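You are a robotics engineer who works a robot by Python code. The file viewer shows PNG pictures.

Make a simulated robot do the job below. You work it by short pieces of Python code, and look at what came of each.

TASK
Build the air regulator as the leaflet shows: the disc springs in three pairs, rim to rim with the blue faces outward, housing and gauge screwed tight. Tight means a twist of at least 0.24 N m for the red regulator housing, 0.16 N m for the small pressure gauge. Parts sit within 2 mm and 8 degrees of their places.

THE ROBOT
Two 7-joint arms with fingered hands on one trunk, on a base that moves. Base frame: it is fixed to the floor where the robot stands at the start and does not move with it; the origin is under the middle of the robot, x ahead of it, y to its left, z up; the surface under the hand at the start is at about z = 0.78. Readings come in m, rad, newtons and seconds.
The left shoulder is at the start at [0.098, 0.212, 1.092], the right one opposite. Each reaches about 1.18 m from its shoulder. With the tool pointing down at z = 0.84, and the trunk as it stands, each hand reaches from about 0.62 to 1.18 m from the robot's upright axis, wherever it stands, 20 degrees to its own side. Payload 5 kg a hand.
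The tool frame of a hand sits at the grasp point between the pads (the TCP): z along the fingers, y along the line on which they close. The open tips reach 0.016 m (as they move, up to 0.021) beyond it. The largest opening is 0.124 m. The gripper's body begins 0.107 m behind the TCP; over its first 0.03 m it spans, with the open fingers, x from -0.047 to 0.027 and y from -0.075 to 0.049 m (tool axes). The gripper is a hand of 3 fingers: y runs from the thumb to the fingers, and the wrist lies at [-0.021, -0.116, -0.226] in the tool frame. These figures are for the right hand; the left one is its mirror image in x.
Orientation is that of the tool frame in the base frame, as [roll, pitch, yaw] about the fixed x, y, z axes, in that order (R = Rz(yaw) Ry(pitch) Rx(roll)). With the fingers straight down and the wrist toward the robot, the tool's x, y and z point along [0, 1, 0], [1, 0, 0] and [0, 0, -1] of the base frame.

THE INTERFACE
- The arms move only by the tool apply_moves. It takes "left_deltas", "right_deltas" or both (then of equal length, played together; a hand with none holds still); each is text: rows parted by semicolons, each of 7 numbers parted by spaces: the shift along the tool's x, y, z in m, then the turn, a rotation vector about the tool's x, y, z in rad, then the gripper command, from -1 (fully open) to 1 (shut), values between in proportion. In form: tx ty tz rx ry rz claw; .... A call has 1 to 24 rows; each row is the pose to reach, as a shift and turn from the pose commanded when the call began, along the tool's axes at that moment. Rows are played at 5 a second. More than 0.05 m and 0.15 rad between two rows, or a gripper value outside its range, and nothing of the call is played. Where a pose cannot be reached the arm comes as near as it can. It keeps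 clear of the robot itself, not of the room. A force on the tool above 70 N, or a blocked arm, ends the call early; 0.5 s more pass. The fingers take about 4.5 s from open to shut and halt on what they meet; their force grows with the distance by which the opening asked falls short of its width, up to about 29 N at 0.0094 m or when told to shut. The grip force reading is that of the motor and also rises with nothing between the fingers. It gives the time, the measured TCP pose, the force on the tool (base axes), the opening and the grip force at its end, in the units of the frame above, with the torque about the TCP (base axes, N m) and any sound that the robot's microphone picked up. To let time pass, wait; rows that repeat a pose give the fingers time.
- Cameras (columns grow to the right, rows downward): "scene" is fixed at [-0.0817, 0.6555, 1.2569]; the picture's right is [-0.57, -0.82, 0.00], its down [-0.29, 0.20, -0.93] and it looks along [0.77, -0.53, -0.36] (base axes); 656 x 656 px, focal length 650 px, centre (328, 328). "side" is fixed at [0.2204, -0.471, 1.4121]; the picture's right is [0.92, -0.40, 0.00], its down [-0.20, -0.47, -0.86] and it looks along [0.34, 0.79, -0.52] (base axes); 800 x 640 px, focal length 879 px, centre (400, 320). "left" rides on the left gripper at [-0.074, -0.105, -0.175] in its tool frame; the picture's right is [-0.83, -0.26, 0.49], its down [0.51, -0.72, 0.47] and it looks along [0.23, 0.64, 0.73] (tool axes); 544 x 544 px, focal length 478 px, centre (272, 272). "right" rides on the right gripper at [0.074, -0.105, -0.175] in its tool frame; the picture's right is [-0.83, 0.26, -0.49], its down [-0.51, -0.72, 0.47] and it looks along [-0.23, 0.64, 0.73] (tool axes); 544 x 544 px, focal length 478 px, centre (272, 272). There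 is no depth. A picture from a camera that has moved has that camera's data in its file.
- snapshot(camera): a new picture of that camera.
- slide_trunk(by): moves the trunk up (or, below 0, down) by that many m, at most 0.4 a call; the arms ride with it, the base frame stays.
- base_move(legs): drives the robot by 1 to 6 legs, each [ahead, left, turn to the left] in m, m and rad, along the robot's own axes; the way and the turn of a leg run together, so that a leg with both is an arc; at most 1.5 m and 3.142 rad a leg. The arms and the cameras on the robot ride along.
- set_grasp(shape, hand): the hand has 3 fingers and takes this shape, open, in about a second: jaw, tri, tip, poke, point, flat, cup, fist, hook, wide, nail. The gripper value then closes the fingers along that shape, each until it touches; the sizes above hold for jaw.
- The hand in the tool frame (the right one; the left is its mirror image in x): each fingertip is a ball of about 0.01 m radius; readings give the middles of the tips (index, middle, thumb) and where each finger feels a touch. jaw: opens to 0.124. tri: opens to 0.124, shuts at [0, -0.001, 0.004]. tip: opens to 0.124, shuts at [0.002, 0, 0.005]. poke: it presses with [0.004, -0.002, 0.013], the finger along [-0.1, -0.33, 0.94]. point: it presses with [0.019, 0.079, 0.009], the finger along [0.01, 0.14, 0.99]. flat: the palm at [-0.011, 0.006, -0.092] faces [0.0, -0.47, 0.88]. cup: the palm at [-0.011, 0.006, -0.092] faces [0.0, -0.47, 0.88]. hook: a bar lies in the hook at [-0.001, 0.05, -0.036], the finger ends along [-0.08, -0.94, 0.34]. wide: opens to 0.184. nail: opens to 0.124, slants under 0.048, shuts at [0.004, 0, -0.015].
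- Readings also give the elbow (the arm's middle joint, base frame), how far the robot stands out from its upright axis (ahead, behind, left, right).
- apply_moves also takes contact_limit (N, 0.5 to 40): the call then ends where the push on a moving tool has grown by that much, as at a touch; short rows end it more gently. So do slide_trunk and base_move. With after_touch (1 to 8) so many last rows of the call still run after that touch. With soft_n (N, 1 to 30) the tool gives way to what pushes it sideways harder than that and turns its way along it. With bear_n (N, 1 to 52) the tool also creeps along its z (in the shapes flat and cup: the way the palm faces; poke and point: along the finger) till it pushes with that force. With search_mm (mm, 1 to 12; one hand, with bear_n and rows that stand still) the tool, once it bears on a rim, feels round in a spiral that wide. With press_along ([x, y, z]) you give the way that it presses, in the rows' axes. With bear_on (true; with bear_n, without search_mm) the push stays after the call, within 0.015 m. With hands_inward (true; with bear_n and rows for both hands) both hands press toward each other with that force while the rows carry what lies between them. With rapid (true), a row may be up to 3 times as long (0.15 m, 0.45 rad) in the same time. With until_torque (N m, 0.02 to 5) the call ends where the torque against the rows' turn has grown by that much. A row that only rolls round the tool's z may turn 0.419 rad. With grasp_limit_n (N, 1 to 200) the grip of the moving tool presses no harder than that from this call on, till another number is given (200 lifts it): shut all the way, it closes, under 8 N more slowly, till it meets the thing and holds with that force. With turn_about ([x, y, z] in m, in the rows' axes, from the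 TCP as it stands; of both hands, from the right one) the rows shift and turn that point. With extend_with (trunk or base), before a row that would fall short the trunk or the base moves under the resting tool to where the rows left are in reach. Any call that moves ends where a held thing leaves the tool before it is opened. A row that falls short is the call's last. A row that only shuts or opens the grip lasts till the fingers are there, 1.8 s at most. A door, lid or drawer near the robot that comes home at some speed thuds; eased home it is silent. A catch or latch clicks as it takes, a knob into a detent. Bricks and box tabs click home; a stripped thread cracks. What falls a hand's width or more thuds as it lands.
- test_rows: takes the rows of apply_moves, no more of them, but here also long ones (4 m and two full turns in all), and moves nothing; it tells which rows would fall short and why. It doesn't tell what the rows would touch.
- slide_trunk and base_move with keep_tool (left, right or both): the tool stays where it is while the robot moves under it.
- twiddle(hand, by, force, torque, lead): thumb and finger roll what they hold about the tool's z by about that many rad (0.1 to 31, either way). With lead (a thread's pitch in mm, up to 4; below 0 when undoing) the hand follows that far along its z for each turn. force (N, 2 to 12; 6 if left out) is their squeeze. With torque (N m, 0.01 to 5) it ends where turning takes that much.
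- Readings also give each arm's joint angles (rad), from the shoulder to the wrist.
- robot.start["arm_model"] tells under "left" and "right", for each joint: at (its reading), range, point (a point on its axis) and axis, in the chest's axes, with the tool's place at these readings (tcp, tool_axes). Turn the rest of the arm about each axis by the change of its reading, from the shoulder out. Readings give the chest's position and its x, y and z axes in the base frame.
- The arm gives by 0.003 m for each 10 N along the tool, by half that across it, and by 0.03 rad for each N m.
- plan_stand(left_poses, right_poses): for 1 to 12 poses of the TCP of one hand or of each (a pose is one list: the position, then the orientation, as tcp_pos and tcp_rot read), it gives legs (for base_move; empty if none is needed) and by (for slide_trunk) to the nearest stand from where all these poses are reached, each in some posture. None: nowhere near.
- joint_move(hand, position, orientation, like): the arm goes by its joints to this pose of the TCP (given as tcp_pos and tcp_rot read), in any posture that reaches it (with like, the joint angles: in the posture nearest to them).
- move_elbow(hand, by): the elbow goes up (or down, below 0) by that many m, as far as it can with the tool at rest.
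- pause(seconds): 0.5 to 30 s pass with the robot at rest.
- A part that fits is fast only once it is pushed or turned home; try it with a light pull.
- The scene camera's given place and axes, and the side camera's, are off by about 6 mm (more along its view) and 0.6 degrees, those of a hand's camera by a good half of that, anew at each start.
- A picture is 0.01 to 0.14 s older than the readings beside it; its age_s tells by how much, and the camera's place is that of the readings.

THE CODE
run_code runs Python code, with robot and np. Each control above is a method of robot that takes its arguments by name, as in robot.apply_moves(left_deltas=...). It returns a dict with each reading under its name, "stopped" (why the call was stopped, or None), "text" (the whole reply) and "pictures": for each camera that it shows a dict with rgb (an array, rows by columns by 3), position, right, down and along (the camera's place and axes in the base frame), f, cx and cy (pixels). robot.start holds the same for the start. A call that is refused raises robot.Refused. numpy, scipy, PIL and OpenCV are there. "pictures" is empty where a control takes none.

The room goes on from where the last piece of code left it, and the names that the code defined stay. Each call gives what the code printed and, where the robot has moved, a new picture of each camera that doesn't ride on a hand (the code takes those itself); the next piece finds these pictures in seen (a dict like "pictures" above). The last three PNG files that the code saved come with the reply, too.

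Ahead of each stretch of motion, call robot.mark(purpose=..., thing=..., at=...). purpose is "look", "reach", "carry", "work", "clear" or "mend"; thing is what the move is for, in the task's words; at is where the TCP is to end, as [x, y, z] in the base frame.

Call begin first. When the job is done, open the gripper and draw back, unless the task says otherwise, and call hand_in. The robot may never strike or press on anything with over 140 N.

Request:
begin()

```text
The code runs in /workdir/runs/start0.
clock: 0.0
left_tcp_pos: [0.4855, 0.5288, 1.1051]
left_tcp_rot: [3.141, 0.0, 1.571]
left_ft_force: [-1.1, 0.4, 0.8]
left_moment: [0.05, -0.03, -0.01]
left_gripper_width: 0.1236
left_gripper_force: 0.0
left_shape: jaw
left_fingertips: [[-0.0092, 0.0709, 0.0037], [0.0152, 0.0717, 0.0049], [-0.0001, -0.0716, 0.0017]]
left_joint angles: [0.487, 1.325, 0.976, 2.168, 1.524, -1.812, 0.4]
left_elbow: [0.1078, 0.6803, 1.002]
right_tcp_pos: [0.6914, 0.0426, 1.0663]
right_tcp_rot: [-3.141, -0.001, 1.571]
right_ft_force: [-0.4, -0.6, 0.6]
right_moment: [-0.02, 0.0, 0.05]
right_gripper_width: 0.1234
right_gripper_force: 0.1
right_shape: jaw
right_fingertips: [[0.0094, 0.0712, 0.0037], [-0.0156, 0.0716, 0.005], [0.0003, -0.0722, 0.0025]]
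right_joint angles: [2.087, 0.37, -0.991, 1.972, 0.969, -2.011, 1.253]
right_elbow: [0.5537, -0.3566, 1.0628]
trunk travel left (down, up): [-0.281, 0.282]
robot x, y, heading: [0.0007, -0.0028, -0.0]
stands out: [0.788, 0.296, 0.765, 0.443]
chest position: [0.0818, 0.0005, 1.1035]
chest axes: [[0.8104, 0.0, -0.5859], [0.0, 1.0, 0.0], [0.5859, 0.0, 0.8104]]
at 0 s; pictures: scene, side
```

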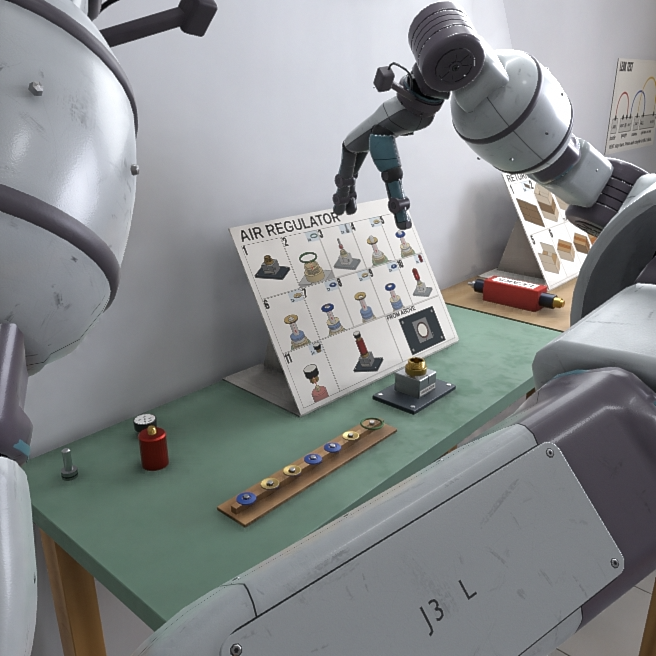

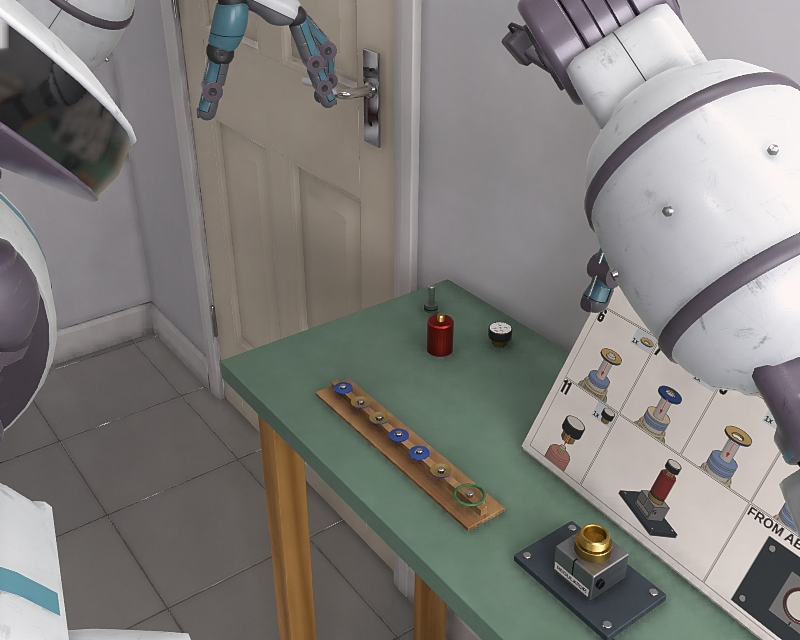

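```python
from PIL import Image
import cv2, json
print(robot.start.keys())
print(robot.start['arm_model'])
P={}
for c in ['scene','side','left','right']:
    r=robot.snapshot(camera=c)
    p=r['pictures'][c]; P[c]=p
    print(c,{k:v for k,v in p.items() if k!='rgb'})
    Image.fromarray(p['rgb']).save(f'{c}0.png')
def crop(p,box,s,name):
    im=Image.fromarray(p['rgb']).crop(box)
    im=im.resize((int(im.width*s),int(im.height*s)),Image.LANCZOS); im.save(name)
crop(P['scene'],(220,190,470,420),4.5,'leaf.png')
```

```text
dict_keys(['stopped', 'text', 'clock', 'left_tcp_pos', 'left_tcp_rot', 'left_ft_force', 'left_moment', 'left_gripper_width', 'left_gripper_force', 'left_shape', 'left_fingertips', 'left_joint angles', 'left_elbow', 'right_tcp_pos', 'right_tcp_rot', 'right_ft_force', 'right_moment', 'right_gripper_width', 'right_gripper_force', 'right_shape', 'right_fingertips', 'right_joint angles', 'right_elbow', 'trunk travel left (down, up)', 'robot x, y, heading', 'stands out', 'chest position', 'chest axes', 'pictures', 'arm_model'])
{'left': {'at': [0.48607, 1.32401, 0.97651, 2.16752, 1.52315, -1.81235, 0.39916], 'range': [[-1.15192, 2.96706], [-0.40143, 2.56563], [-2.56563, 2.56563], [0.03491, 2.51327], [-2.86234, 2.86234], [-2.00713, 2.00713], [-3.00197, 3.00197]], 'point': [[0.02, 0.1279, 0.0], [0.02, 0.2117, 0.0], [0.0364, 0.3509, -0.031], [0.0789, 0.6829, -0.0685], [0.0896, 0.6624, 0.0755], [0.1001, 0.5491, 0.3534], [0.1527, 0.5491, 0.3372]], 'axis': [[0.0, -1.0, 0.0], [0.8842, 0.0, 0.4672], [-0.1142, -0.9697, 0.216], [0.9862, -0.1368, -0.093], [-0.0349, 0.3774, -0.9254], [-0.1145, -0.9214, -0.3715], [-0.9556, 0.0, 0.2945]], 'slides': [False, False, False, False, False, False, False], 'tcp': [0.3261, 0.5278, 0.2385], 'tool_axes': [[0.0, 1.0, 0.0001], [0.8103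, -0.0001, 0.586], [0.586, 0.0, -0.8103]]}, 'right': {'at': [2.08794, 0.37071, -0.99187, 1.97222, 0.96813, -2.0101, 1.2528], 'range': [[-1.15192, 2.96706], [-0.40143, 2.56563], [-2.56563, 2.56563], [0.03491, 2.51327], [-2.86234, 2.86234], [-2.00713, 2.00713], [-3.00197, 3.00197]], 'point': [[0.02, -0.128, 0.0], [0.02, -0.2117, 0.0], [0.1363, -0.2637, 0.0661], [0.4073, -0.357, 0.2429], [0.3884, -0.2365, 0.3229], [0.2914, 0.0216, 0.4417], [0.344, 0.0216, 0.4255]], 'axis': [[0.0, -1.0, 0.0], [0.4945, 0.0, -0.8692], [0.8102, -0.3622, 0.4609], [-0.5861, -0.5099, 0.6296], [-0.3229, 0.8597, 0.3957], [0.2799, -0.3126, 0.9077], [0.9556, -0.0001, -0.2946]], 'slides': [False, False, False, False, False, False, False], 'tcp': [0.5174, 0.043, 0.3268], 'tool_axes': [[0.0001, 1.0, 0.0], [0.8104, -0.0001, 0.5859], [0.5859, 0.0, -0.8104]]}}
scene {'position': array([-0.0817,  0.6555,  1.2569]), 'right': array([-0.568 , -0.8231,  0.    ]), 'down': array([-0.293 ,  0.2022, -0.9345]), 'along': array([ 0.7691, -0.5308, -0.356 ]), 'f': 650.3, 'cx': 328.0, 'cy': 328.0, 'age_s': 0.107}
side {'position': array([ 0.2204, -0.471 ,  1.4121]), 'right': array([ 0.9183, -0.3958,  0.    ]), 'down': array([-0.2044, -0.4742, -0.8564]), 'along': array([ 0.339 ,  0.7864, -0.5163]), 'f': 879.2, 'cx': 400.0, 'cy': 320.0, 'age_s': 0.137}
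left {'position': array([0.381 , 0.4547, 1.28  ]), 'right': array([-0.2617, -0.83  , -0.4925]), 'down': array([-0.7211,  0.5074, -0.4718]), 'along': array([ 0.6415,  0.2316, -0.7313]), 'f': 478.0, 'cx': 272.0, 'cy': 272.0, 'age_s': 0.133}
right {'position': array([0.5875, 0.117 , 1.2393]), 'right': array([ 0.2608, -0.8303,  0.4925]), 'down': array([-0.7216, -0.5066, -0.4719]), 'along': array([ 0.6413, -0.2324, -0.7313]), 'f': 478.0, 'cx': 272.0, 'cy': 272.0, 'age_s': 0.113}
at 0 s; pictures: left0.png, right0.png, leaf.png
```

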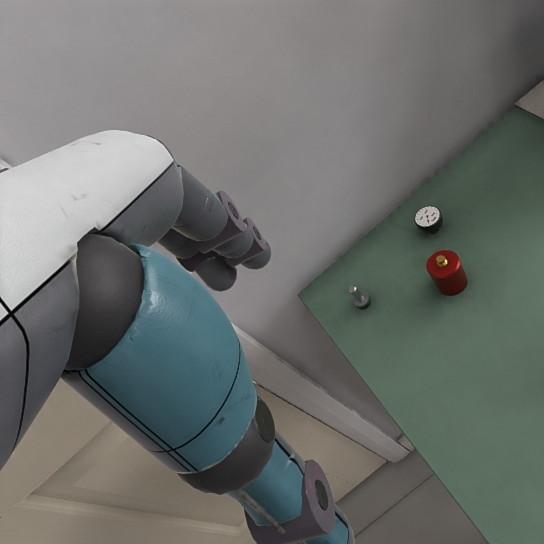

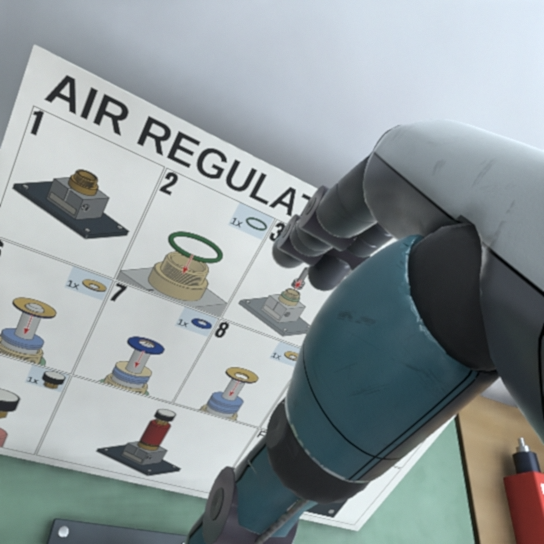

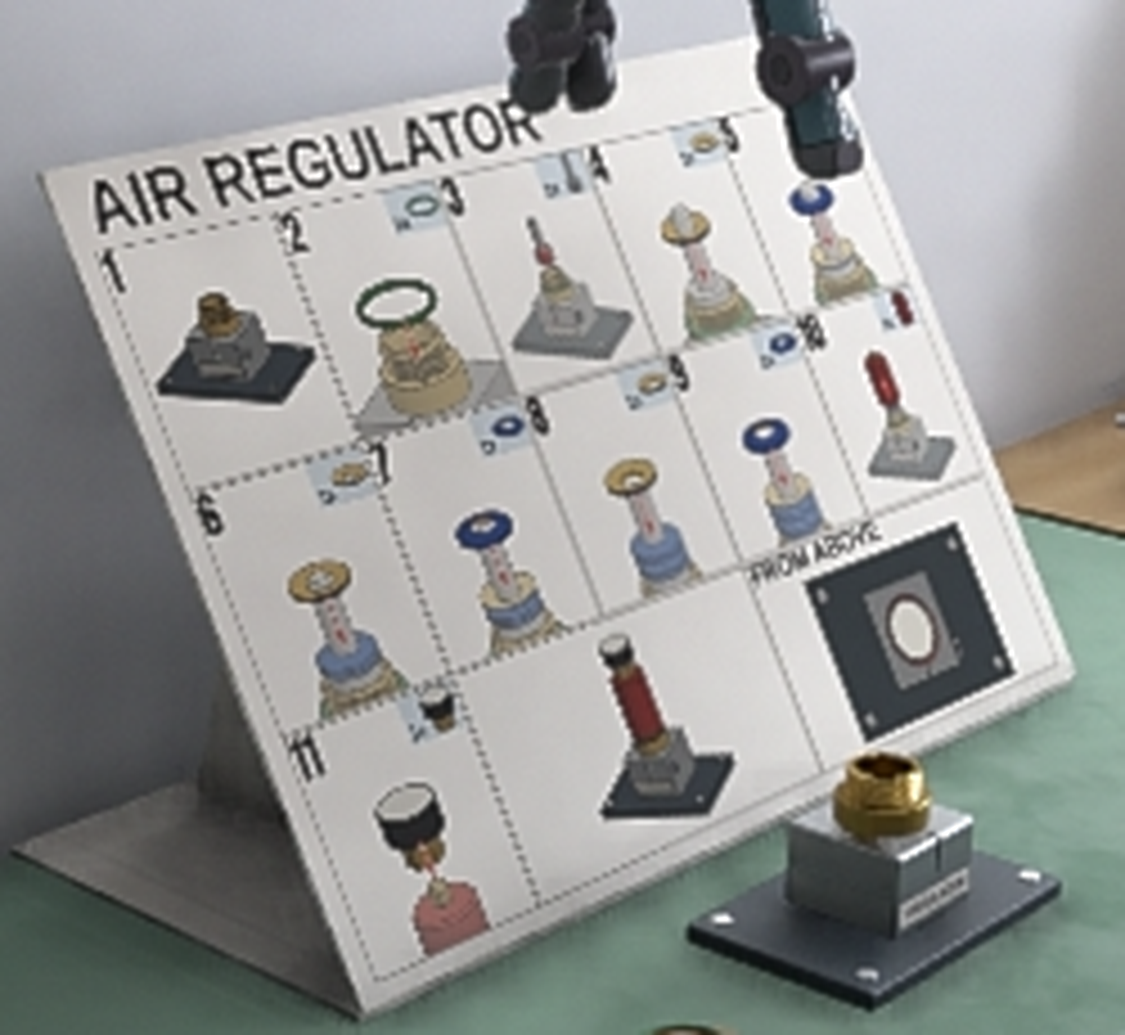

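```python
crop(P['side'],(300,360,520,540),5,'a.png')
crop(P['scene'],(200,340,470,540),4.5,'b.png')
crop(P['side'],(500,490,680,640),6,'c.png')
```

```text
at 0 s; pictures: a.png, b.png, c.png
```

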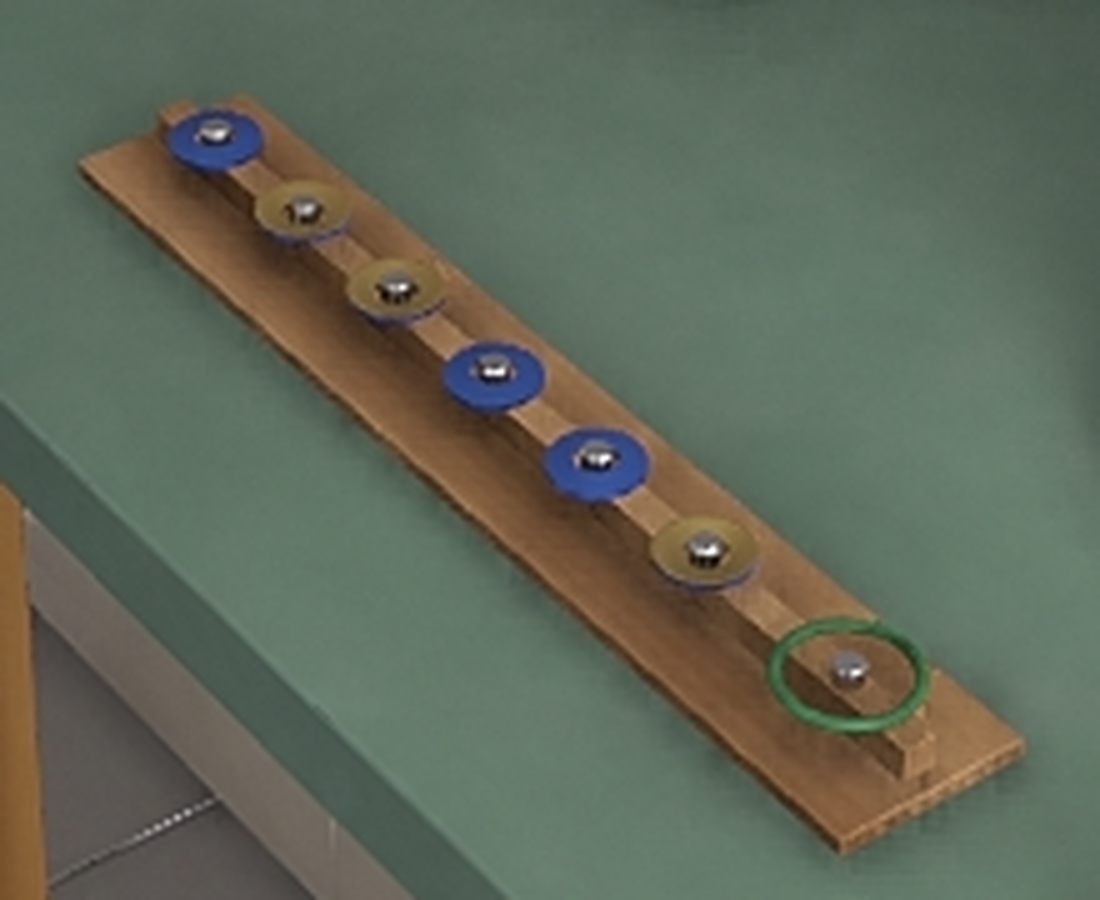

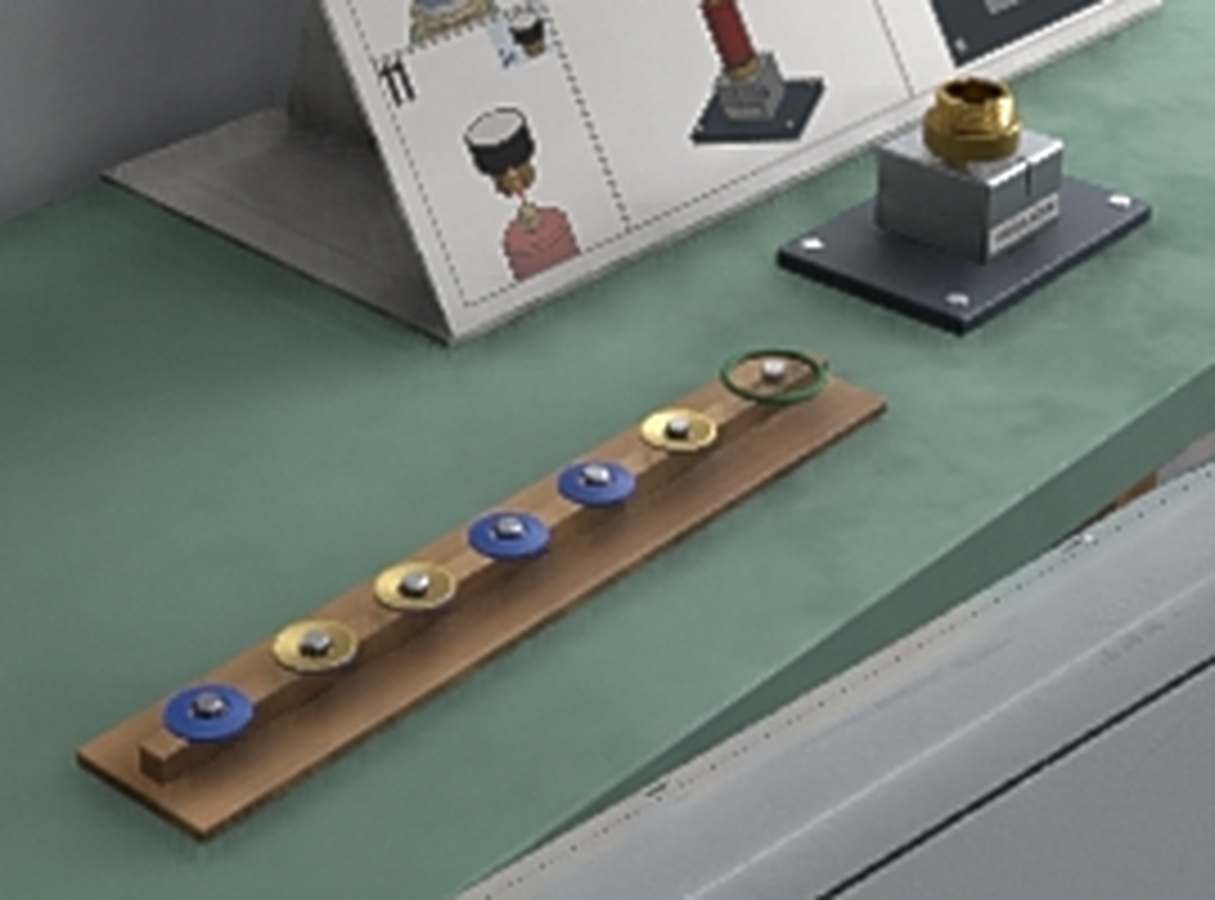

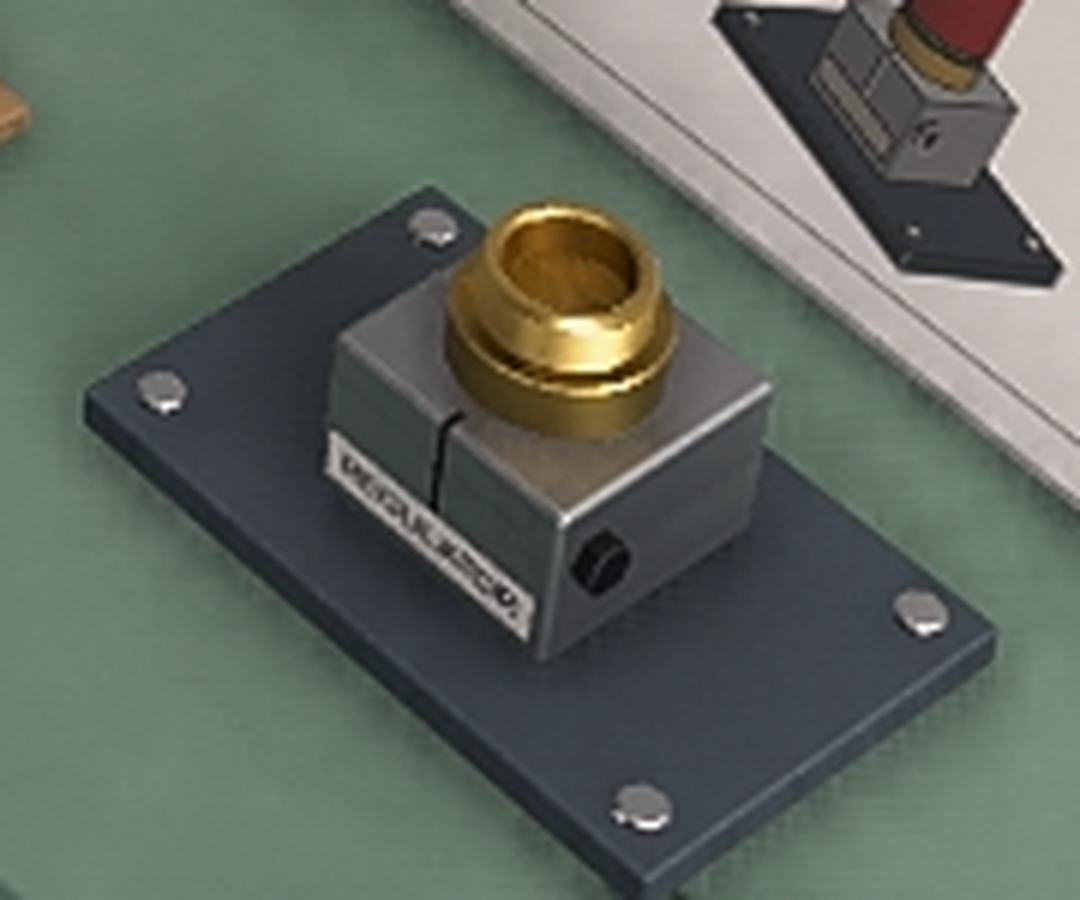

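```python
crop(P['side'],(400,265,530,365),8,'a.png')
crop(P['left'],(330,190,480,320),7,'b.png')
crop(P['right'],(0,130,330,490),3.3,'c.png')
```

```text
at 0 s; pictures: a.png, b.png, c.png
```

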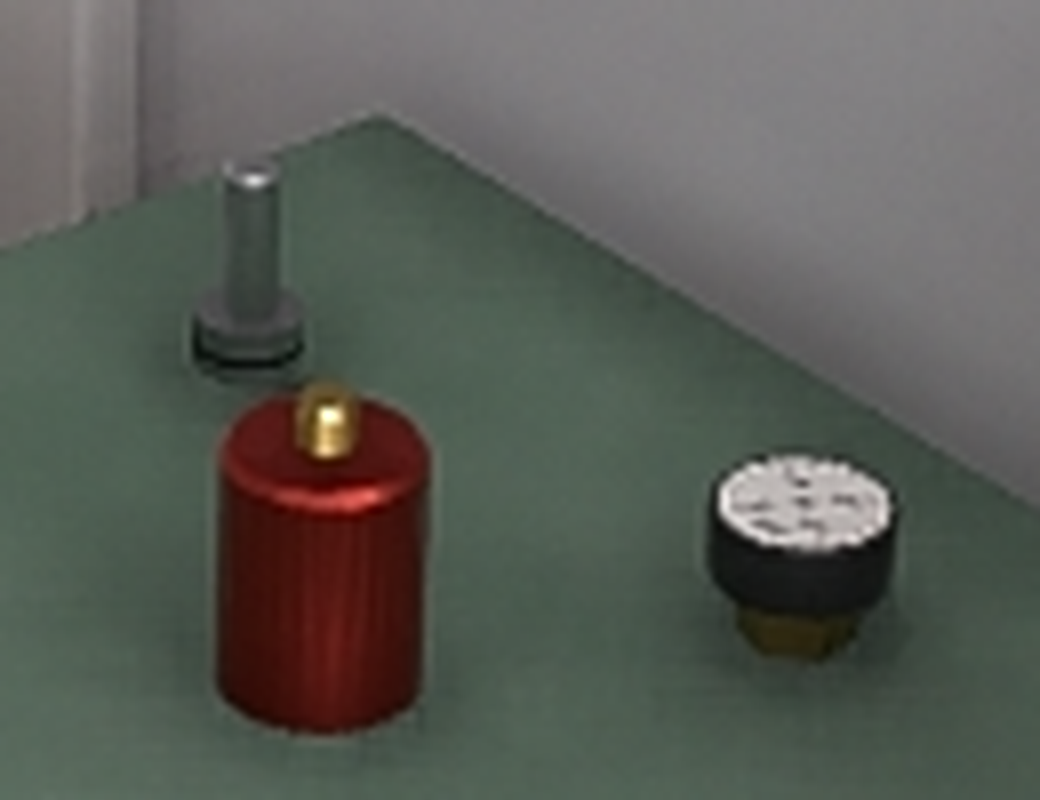

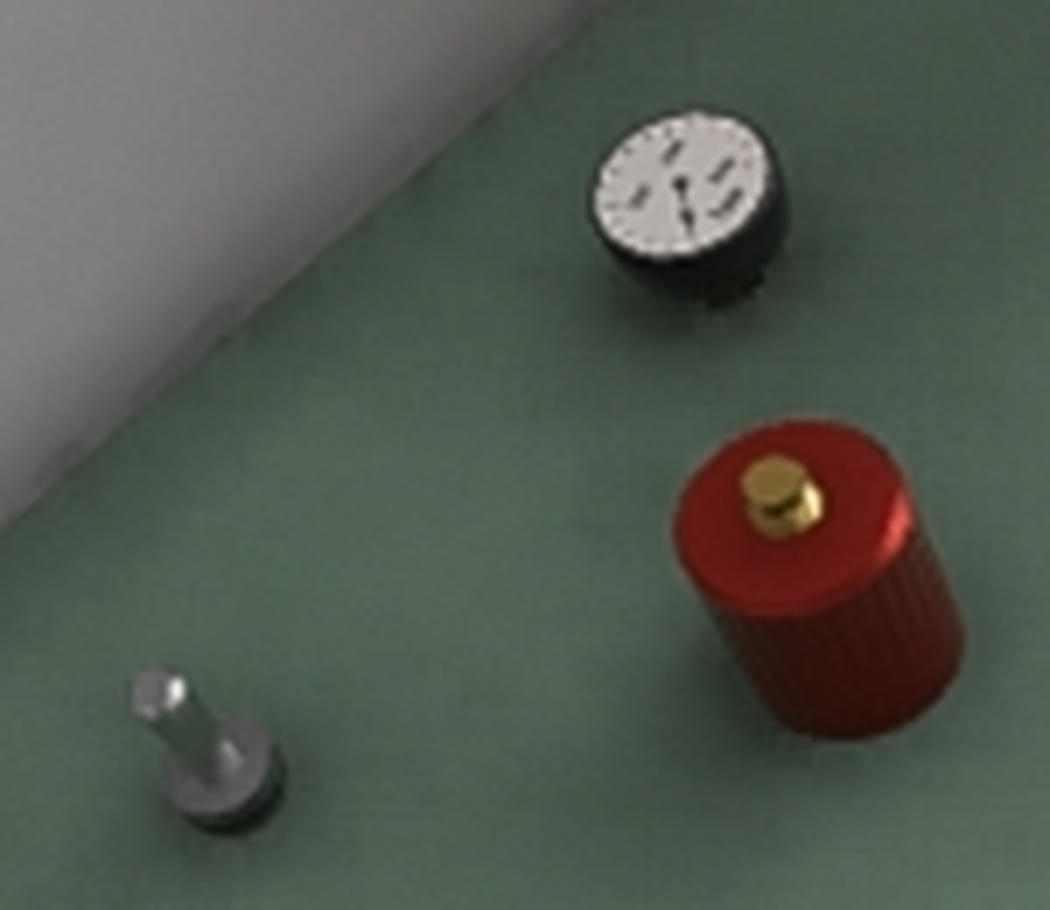

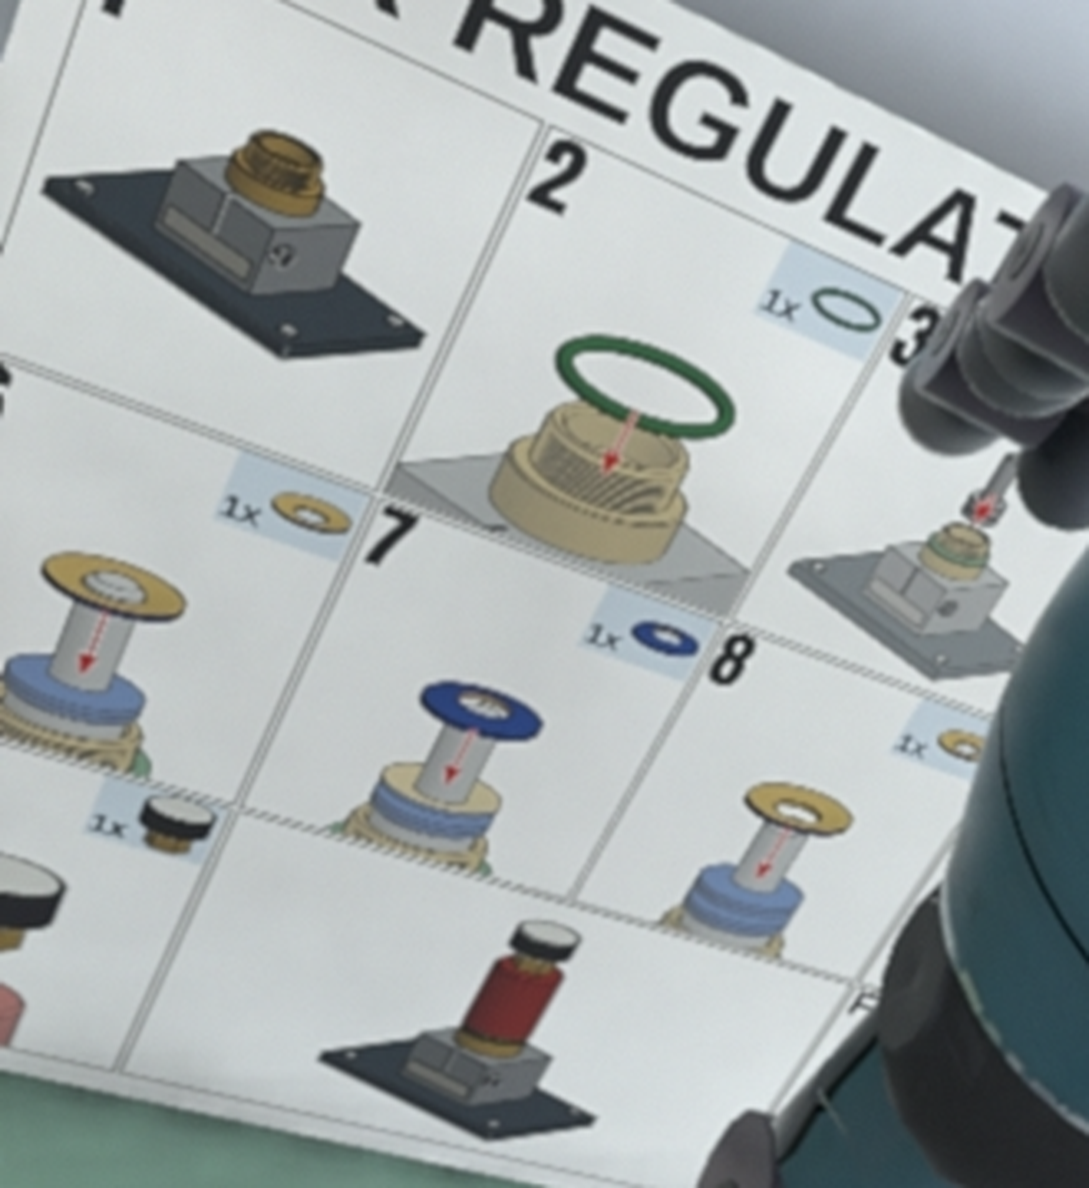

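```python
from scipy.spatial.transform import Rotation as Rot
from scipy.optimize import least_squares
np.set_printoptions(precision=4,suppress=True,linewidth=150)
def ray(p,u,v):
    d=np.array(p['along'])+np.array(p['right'])*(u-p['cx'])/p['f']+np.array(p['down'])*(v-p['cy'])/p['f']
    return np.array(p['position']),d/np.linalg.norm(d)
def proj(p,X):
    d=np.array(X)-p['position']
    z=d@p['along']
    return np.stack([p['cx']+p['f']*(d@p['right'])/z,p['cy']+p['f']*(d@p['down'])/z],-1)
def tri(obs):
    A=np.zeros((3,3));b=np.zeros(3)
    for p,u,v in obs:
        o,d=ray(p,u,v);M=np.eye(3)-np.outer(d,d);A+=M;b+=M@o
    X=np.linalg.solve(A,b)
    return X,[np.round(proj(p,X)-[u,v],1) for p,u,v in obs]
def onz(p,u,v,z):
    o,d=ray(p,u,v);return o+d*(z-o[2])/d[2]
sd=lambda x,y:(300+x/5,360+y/5)
sc=lambda x,y:(200+x/4.5,340+y/4.5)
sd2=lambda x,y:(500+x/6,490+y/6)
sd3=lambda x,y:(400+x/8,265+y/8)
lf=lambda x,y:(330+x/7,190+y/7)
obs={
'p0':dict(side=sd(849,661),scene=sc(773,367)),
'p1':dict(side=sd(705,543),scene=sc(678,425)),
'p2':dict(side=sd(597,451),scene=sc(596,472)),
'p3':dict(side=sd(494,364),scene=sc(509,523)),
'p4':dict(side=sd(396,282),scene=sc(415,579)),
'p5':dict(side=sd(304,204),scene=sc(315,638)),
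'p6':dict(side=sd(214,127),scene=sc(208,702)),
'boardFR':dict(side=sd(842,840),scene=sc(887,401)),
'boardFL':dict(side=sd(80,162),scene=sc(204,829)),
'bolt_FL':dict(side=sd2(162,388),scene=sc(958,297)),
'bolt_BL':dict(side=sd2(433,224),scene=sc(812,242)),
'bolt_FR':dict(side=sd2(643,802),scene=sc(1120,199)),
'neck':dict(side=sd2(568,262),scene=sc(974,93)),
'stemtop':dict(side=sd3(251,170),scene=(65.5,450),left=lf(158,692)),
'nipple':dict(side=sd3(328,395),scene=(151.5,428),left=lf(775,481)),
'gauge':dict(side=sd3(806,502),scene=(145,419.5),left=lf(682,186)),
}
for k,o in obs.items():
    print(k,*tri([(P[c],*uv) for c,uv in o.items()]))
crop(P['scene'],(40,395,190,495),8,'a.png')
```

```text
p0 [0.5613 0.1316 0.7939] [array([ 2.3, -3.8]), array([2. , 2.4])]
p1 [0.5503 0.1775 0.793 ] [array([ 2.2, -3.6]), array([2.1, 2.6])]
p2 [0.5417 0.2145 0.7931] [array([ 2.2, -3.6]), array([2.1, 2.7])]
p3 [0.533  0.2516 0.7931] [array([ 2.1, -3.5]), array([2.2, 2.8])]
p4 [0.5243 0.2891 0.7926] [array([ 2. , -3.4]), array([2.2, 2.9])]
p5 [0.5158 0.3265 0.7922] [array([ 2. , -3.3]), array([2.2, 2.9])]
p6 [0.5068 0.3644 0.7922] [array([ 1.8, -3. ]), array([2.1, 2.9])]
boardFR [0.5433 0.0986 0.7796] [array([ 2.3, -3.5]), array([2. , 2.2])]
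boardFL [0.4775 0.3818 0.7781] [array([ 1.8, -2.8]), array([2.1, 2.8])]
bolt_FL [0.5759 0.0394 0.7855] [array([ 2.4, -3.9]), array([1.9, 2.1])]
bolt_BL [0.6366 0.0543 0.7851] [array([ 2.4, -4.2]), array([1.9, 2.4])]
bolt_FR [ 0.599  -0.0598  0.7861] [array([ 2.6, -4.4]), array([1.9, 2. ])]
neck [ 0.618  -0.0025  0.8354] [array([ 2.6, -4.6]), array([1.9, 2.3])]
stemtop [0.7002 0.5188 0.8117] [array([ 2.9, -3.7]), array([3.4, 2.4]), array([-0.8,  3. ])]
nipple [0.6662 0.4178 0.8277] [array([ 2.9, -3.6]), array([2.1, 1.9]), array([0.4, 2.9])]
gauge [0.747  0.4001 0.7977] [array([ 2.6, -3.7]), array([2.1, 2. ]), array([0.1, 2.2])]
at 0 s; pictures: a.png
```

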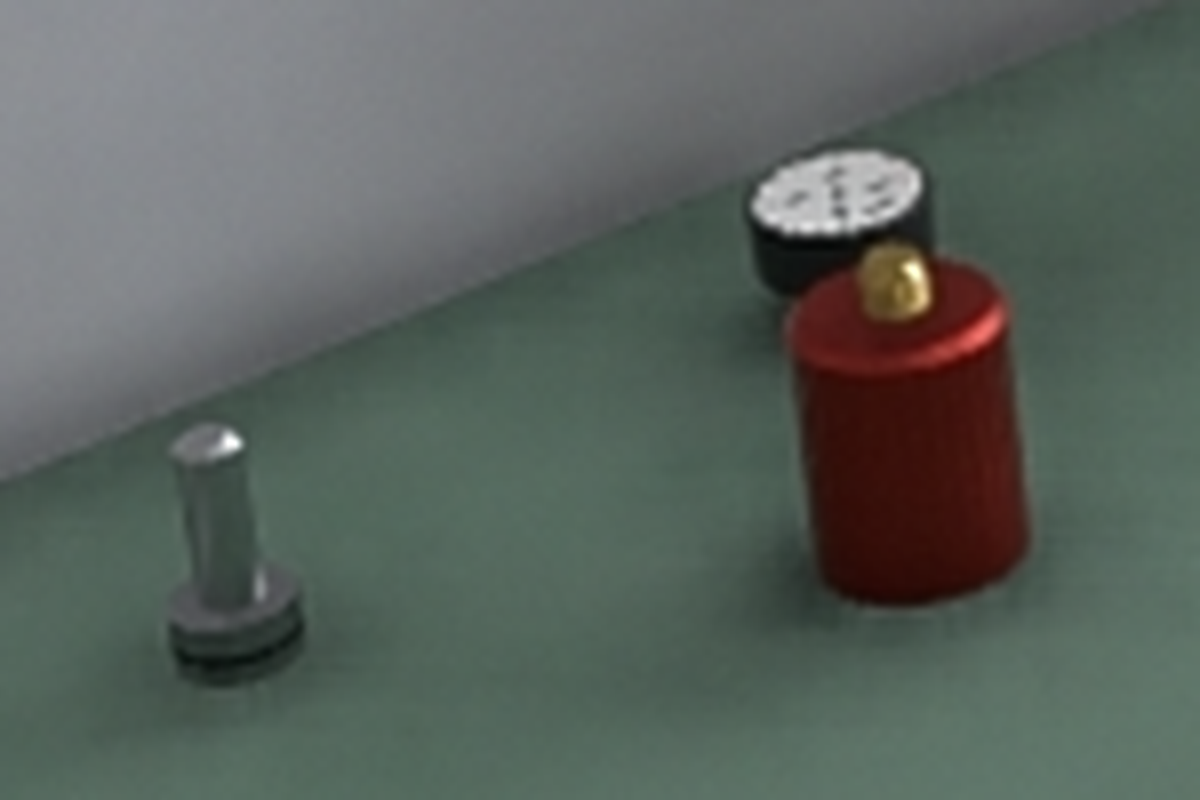

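```python
r=robot.snapshot(camera='right'); print(r['text']); print({k:v for k,v in r.items() if k not in('pictures','text')})
yaw=1.571+0.23
pts={'ring':[0.561,0.132,0.80],'d6':[0.507,0.364,0.80],'neck':[0.618,-0.002,0.84],'neckhi':[0.618,-0.002,0.97],'stem':[0.70,0.519,0.81],'hous':[0.666,0.418,0.815],'gauge':[0.747,0.40,0.80],'d6hi':[0.52,0.3,0.90]}
poses=[list(v)+[np.pi,0,yaw] for v in pts.values()]
print(robot.plan_stand(left_poses=poses))
print(robot.plan_stand(right_poses=poses))
print('leaflet', tri([(P['side'],522,449),(P['scene'],300,416)]))
for uv in [(300,416),(459,341),(222,379)]: print(onz(P['scene'],*uv,0.78))
print(tri([(P['right'],34,44),(P['scene'],228.5,228)]))
for uv in [(221,362),(447,279),(480,610)]: print(onz(P['side'],*uv,0.775))
```

```text
taken
{'stopped': None, 'taken': ''}
{'stopped': None, 'text': 'legs: []\nby: 0.2', 'legs': [], 'by': 0.2, 'pictures': {}}
{'stopped': None, 'text': 'legs: [[0.0, 0.15, 0.0]]\nby: 0.0', 'legs': [[0.0, 0.15, 0.0]], 'by': 0.0, 'pictures': {}}
leaflet (array([0.6597, 0.1912, 0.7757]), [array([ 2.5, -4.7]), array([2.3, 3.2])])
[0.6635 0.1929 0.78  ]
[ 0.7441 -0.226   0.78  ]
[0.85   0.2325 0.78  ]
(array([0.8067, 0.2254, 1.0472]), [array([-0.1, -0.8]), array([0.2, 0.2])])
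[0.3831 0.4944 0.775 ]
[0.7522 0.582  0.775 ]
[0.5037 0.0027 0.775 ]
at 0 s; pictures: scene, side
```

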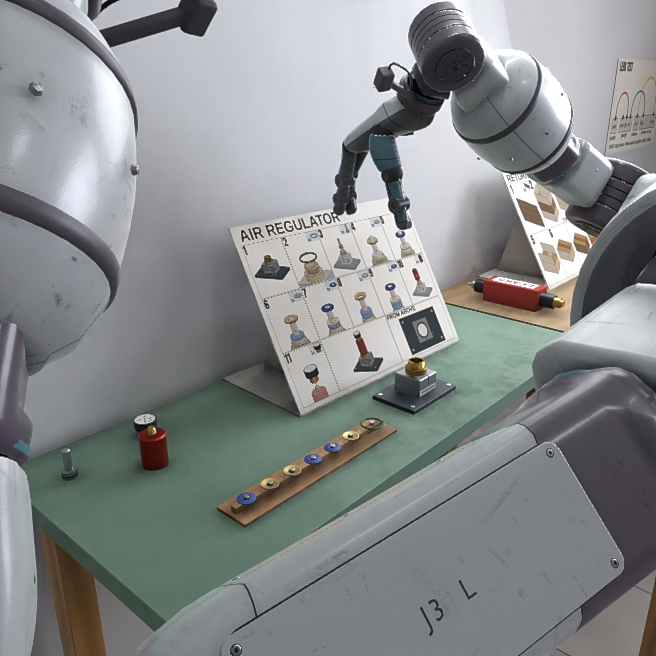

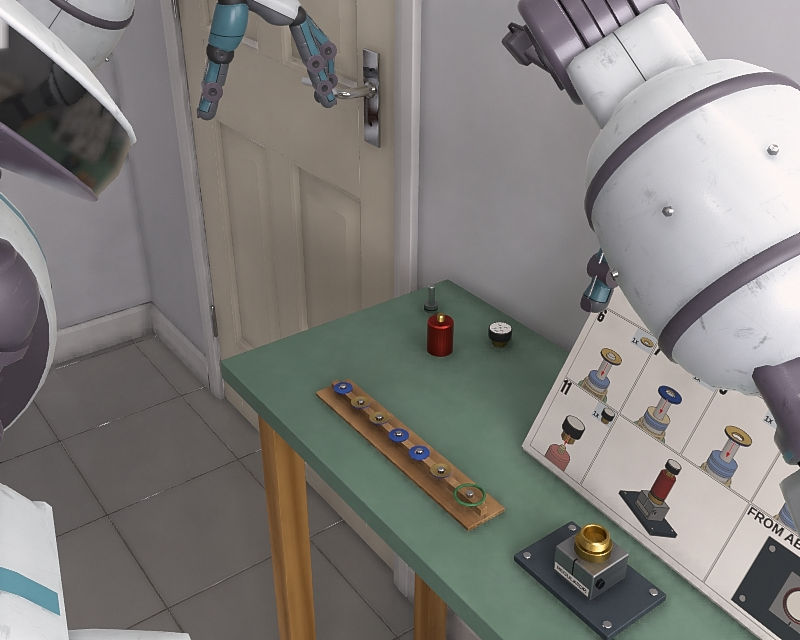

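```python
AM=robot.start['arm_model']
S=robot.start
def fk(side,q,chest=None,full=False):
    m=AM[side];R=np.eye(3);t=np.zeros(3);pts=[]
    for i in range(7):
        ax=np.array(m['axis'][i]);ax/=np.linalg.norm(ax);pt=np.array(m['point'][i])
        pts.append(R@pt+t)
        Ri=Rot.from_rotvec(ax*(q[i]-m['at'][i])).as_matrix();ti=pt-Ri@pt
        t=R@ti+t;R=R@Ri
    p=R@np.array(m['tcp'])+t;Rt=R@np.array(m['tool_axes']).T
    cp,cR=chest
    if full: return cR@p+cp,cR@Rt,np.array(pts)@cR.T+cp
    return cR@p+cp,cR@Rt
def chest_of(S,off=(0,0,0)): return np.array(S['chest position'])+off,np.array(S['chest axes']).T
def Rdown(yaw): return Rot.from_euler('xyz',[np.pi,0,yaw]).as_matrix()
def ik(side,p,R,q0,chest):
    rg=np.array(AM[side]['range'])
    def f(q):
        pp,RR=fk(side,q,chest)
        return np.r_[(pp-p)*10,Rot.from_matrix(RR@R.T).as_rotvec()*3,0.02*(q-q0)]
    s=least_squares(f,np.clip(q0,rg[:,0]+1e-3,rg[:,1]-1e-3),bounds=(rg[:,0],rg[:,1]))
    return s.x,np.linalg.norm(s.fun[:6])
print(fk('left',S['left_joint angles'],chest_of(S)))
for off in [(0,0,0),(-0.15,0,0),(-0.22,0,0),(-0.2,-0.1,0)]:
    print(off);q=np.array(S['left_joint angles'])
    for k,v in pts.items():
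        q,e=ik('left',np.array(v),Rdown(yaw),q,chest_of(S,off))
        print(k,q.round(2),round(e,3),fk('left',q,chest_of(S,off),True)[2][3].round(2))
```

```text
(array([0.4858, 0.5278, 1.1062]), array([[ 0.0007,  1.    ,  0.0006],
       [ 1.    , -0.0007,  0.0002],
       [ 0.0003,  0.0006, -1.    ]]))
(0, 0, 0)
ring [-0.68  2.3   1.09  2.5   0.83 -1.49  1.99] 0.001 [0.43 0.55 1.16]
d6 [-0.7   1.52  1.13  2.51  0.82 -1.22  1.26] 0.178 [0.11 0.69 1.08]
neck [-1.01  2.57  1.57  2.27  0.89 -1.77  1.85] 0.058 [0.52 0.44 1.07]
neckhi [-0.69  2.57  1.57  2.24  1.2  -1.73  1.84] 0.056 [0.51 0.44 1.2 ]
stem [-0.88  1.66  1.38  1.96  1.04 -0.99  0.89] 0.0 [0.18 0.69 1.09]
hous [-0.88  1.71  1.38  2.17  0.93 -1.13  1.13] 0.0 [0.2  0.68 1.09]
gauge [-0.91  1.88  1.38  1.98  0.93 -1.09  1.14] 0.0 [0.28 0.66 1.09]
d6hi [-0.77  1.72  1.52  2.51  1.12 -1.47  1.33] 0.29 [0.2  0.68 1.11]
(-0.15, 0, 0)
ring [-0.68  2.37  1.11  2.14  0.91 -1.29  1.76] 0.0 [0.31 0.52 1.17]
d6 [-0.62  1.81  1.04  2.23  0.86 -1.13  1.33] 0.0 [0.09 0.67 1.12]
neck [-0.99  2.57  1.57  1.94  0.87 -1.53  1.6 ] 0.202 [0.37 0.44 1.07]
neckhi [-0.76  2.57  1.57  1.92  1.1  -1.56  1.56] 0.221 [0.36 0.44 1.17]
stem [-0.95  1.96  1.46  1.56  1.13 -0.95  0.77] 0.0 [0.16 0.64 1.09]
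hous [-0.94  1.98  1.46  1.78  1.01 -1.07  1.02] 0.0 [0.17 0.64 1.09]
gauge [-0.97  2.15  1.47  1.55  1.04 -1.02  0.96] 0.0 [0.24 0.59 1.08]
d6hi [-0.84  1.91  1.53  2.25  1.02 -1.4   1.29] 0.0 [0.14 0.65 1.11]
(-0.22, 0, 0)
ring [-0.7   2.43  1.12  1.95  0.95 -1.21  1.66] 0.0 [0.25 0.5  1.17]
d6 [-0.63  1.94  1.04  2.06  0.92 -1.06  1.31] 0.0 [0.07 0.65 1.14]
neck [-0.99  2.57  1.57  1.8   0.87 -1.41  1.51] 0.39 [0.3  0.44 1.07]
neckhi [-0.78  2.57  1.57  1.79  1.07 -1.46  1.46] 0.414 [0.29 0.44 1.16]
stem [-0.99  2.1   1.51  1.33  1.19 -0.93  0.67] 0.0 [0.15 0.61 1.08]
hous [-0.98  2.1   1.51  1.57  1.05 -1.04  0.93] 0.0 [0.15 0.61 1.08]
gauge [-1.    2.28  1.51  1.3   1.1  -0.99  0.84] 0.0 [0.22 0.55 1.07]
d6hi [-0.87  2.01  1.56  2.07  1.02 -1.36  1.23] 0.0 [0.11 0.63 1.11]
(-0.2, -0.1, 0)
ring [-0.64  2.23  1.04  2.02  0.93 -1.13  1.56] 0.0 [0.21 0.47 1.17]
d6 [-0.57  1.76  1.01  2.01  0.98 -0.98  1.07] 0.0 [0.01 0.58 1.12]
neck [-0.69  2.51  1.18  1.84  1.04 -1.23  1.59] 0.0 [0.29 0.37 1.18]
neckhi [-0.54  2.5   1.27  1.82  1.22 -1.33  1.46] 0.0 [0.27 0.37 1.24]
stem [-0.82  2.04  1.24  1.22  1.42 -0.79  0.47] 0.0 [0.15 0.52 1.11]
hous [-0.78  2.01  1.23  1.52  1.2  -0.88  0.79] 0.0 [0.13 0.53 1.12]
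gauge [-0.85  2.19  1.25  1.26  1.29 -0.83  0.71] 0.0 [0.2  0.48 1.11]
d6hi [-0.67  1.83  1.33  2.06  1.09 -1.22  1.07] 0.0 [0.05 0.57 1.13]
at 0 s; pictures: none, as the robot has not moved
```

```python
LOG=[]; SH=[]
def show(r,h='left'):
    global S
    S=r; LOG.append({k:v for k,v in r.items() if k!='pictures'})
    print('t',r.get('clock'),'stop:',r['stopped'],'|pos',r[h+'_tcp_pos'],'rot',r[h+'_tcp_rot'],'F',r[h+'_ft_force'],'M',r[h+'_moment'],'w',r[h+'_gripper_width'],'gf',r[h+'_gripper_force'])
    return r
def snap(c='left',n=1,tag=''):
    ims=[]
    for i in range(n):
        p=robot.snapshot(camera=c)['pictures'][c]; ims.append(p['rgb'].astype(float))
    p=dict(p); p['rgb']=np.mean(ims,0).round().astype(np.uint8); p['cam']=c; p['tag']=tag
    p['S']={k:v for k,v in S.items() if k not in('pictures','arm_model')}
    SH.append(p); p['id']=len(SH)-1
    return p
L0=snap('left',4,'start'); SD0=snap('side',6,'start'); SC0=snap('scene',6,'start'); R0=snap('right',2,'start')
robot.mark(purpose='reach',thing='O-ring',at=[0.306,0.429,1.105])
r=show(robot.base_move(legs=[[-0.18,-0.10,0]]))
r=show(robot.set_grasp(shape='tip',hand='left')); print(r['text'])
L1=snap('left',4); R1=snap('right',4)
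Image.fromarray(L1['rgb']).save('a.png');Image.fromarray(R1['rgb']).save('b.png')
print({k:v for k,v in L1.items() if k not in('rgb','S')})
```

```text
t 2.3 stop: None |pos [0.306, 0.4297, 1.1052] rot [3.141, 0.0, 1.572] F [-0.2, -0.3, -0.7] M [0.02, -0.02, -0.03] w 0.1236 gf 0.0
t 3.2 stop: None |pos [0.3041, 0.4287, 1.1064] rot [3.141, 0.0, 1.572] F [0.1, 0.0, -0.8] M [0.01, 0.0, -0.01] w 0.1162 gf 0.1
clock: 3.2
left_tcp_pos: [0.3041, 0.4287, 1.1064]
left_tcp_rot: [3.141, 0.0, 1.572]
left_ft_force: [0.1, 0.0, -0.8]
left_moment: [0.01, 0.0, -0.01]
left_gripper_width: 0.1162
left_gripper_force: 0.1
left_shape: tip
left_fingertips: [[0.0006, 0.0708, 0.0027], [0.0136, -0.0042, -0.0552], [-0.0001, -0.0716, 0.0017]]
left_joint angles: [0.487, 1.325, 0.977, 2.168, 1.524, -1.812, 0.4]
left_elbow: [-0.0771, 0.5854, 1.0017]
right_tcp_pos: [0.5117, -0.0558, 1.0651]
right_tcp_rot: [-3.141, -0.001, 1.573]
right_ft_force: [0.2, 0.4, 0.4]
right_moment: [0.01, 0.01, -0.02]
right_gripper_width: 0.1234
right_gripper_force: 0.1
right_shape: jaw
right_fingertips: [[0.0094, 0.0712, 0.0037], [-0.0156, 0.0716, 0.005], [0.0003, -0.0722, 0.0025]]
right_joint angles: [2.087, 0.37, -0.991, 1.972, 0.969, -2.011, 1.253]
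right_elbow: [0.3752, -0.4558, 1.0603]
trunk travel left (down, up): [-0.281, 0.282]
robot x, y, heading: [-0.1838, -0.103, 0.002]
stands out: [0.788, 0.296, 0.765, 0.443]
chest position: [-0.0999, -0.0987, 1.1036]
chest axes: [[0.8104, 0.0018, -0.5859], [-0.0022, 1.0, 0.0], [0.5859, 0.0013, 0.8104]]
{'position': array([0.1989, 0.3562, 1.28  ]), 'right': array([-0.2596, -0.8307, -0.4925]), 'down': array([-0.7232,  0.5052, -0.4708]), 'along': array([ 0.6399,  0.234 , -0.7319]), 'f': 478.0, 'cx': 272.0, 'cy': 272.0, 'age_s': 0.113, 'cam': 'left', 'tag': '', 'id': 4}
at 4 s; pictures: scene, side, a.png, b.png
```

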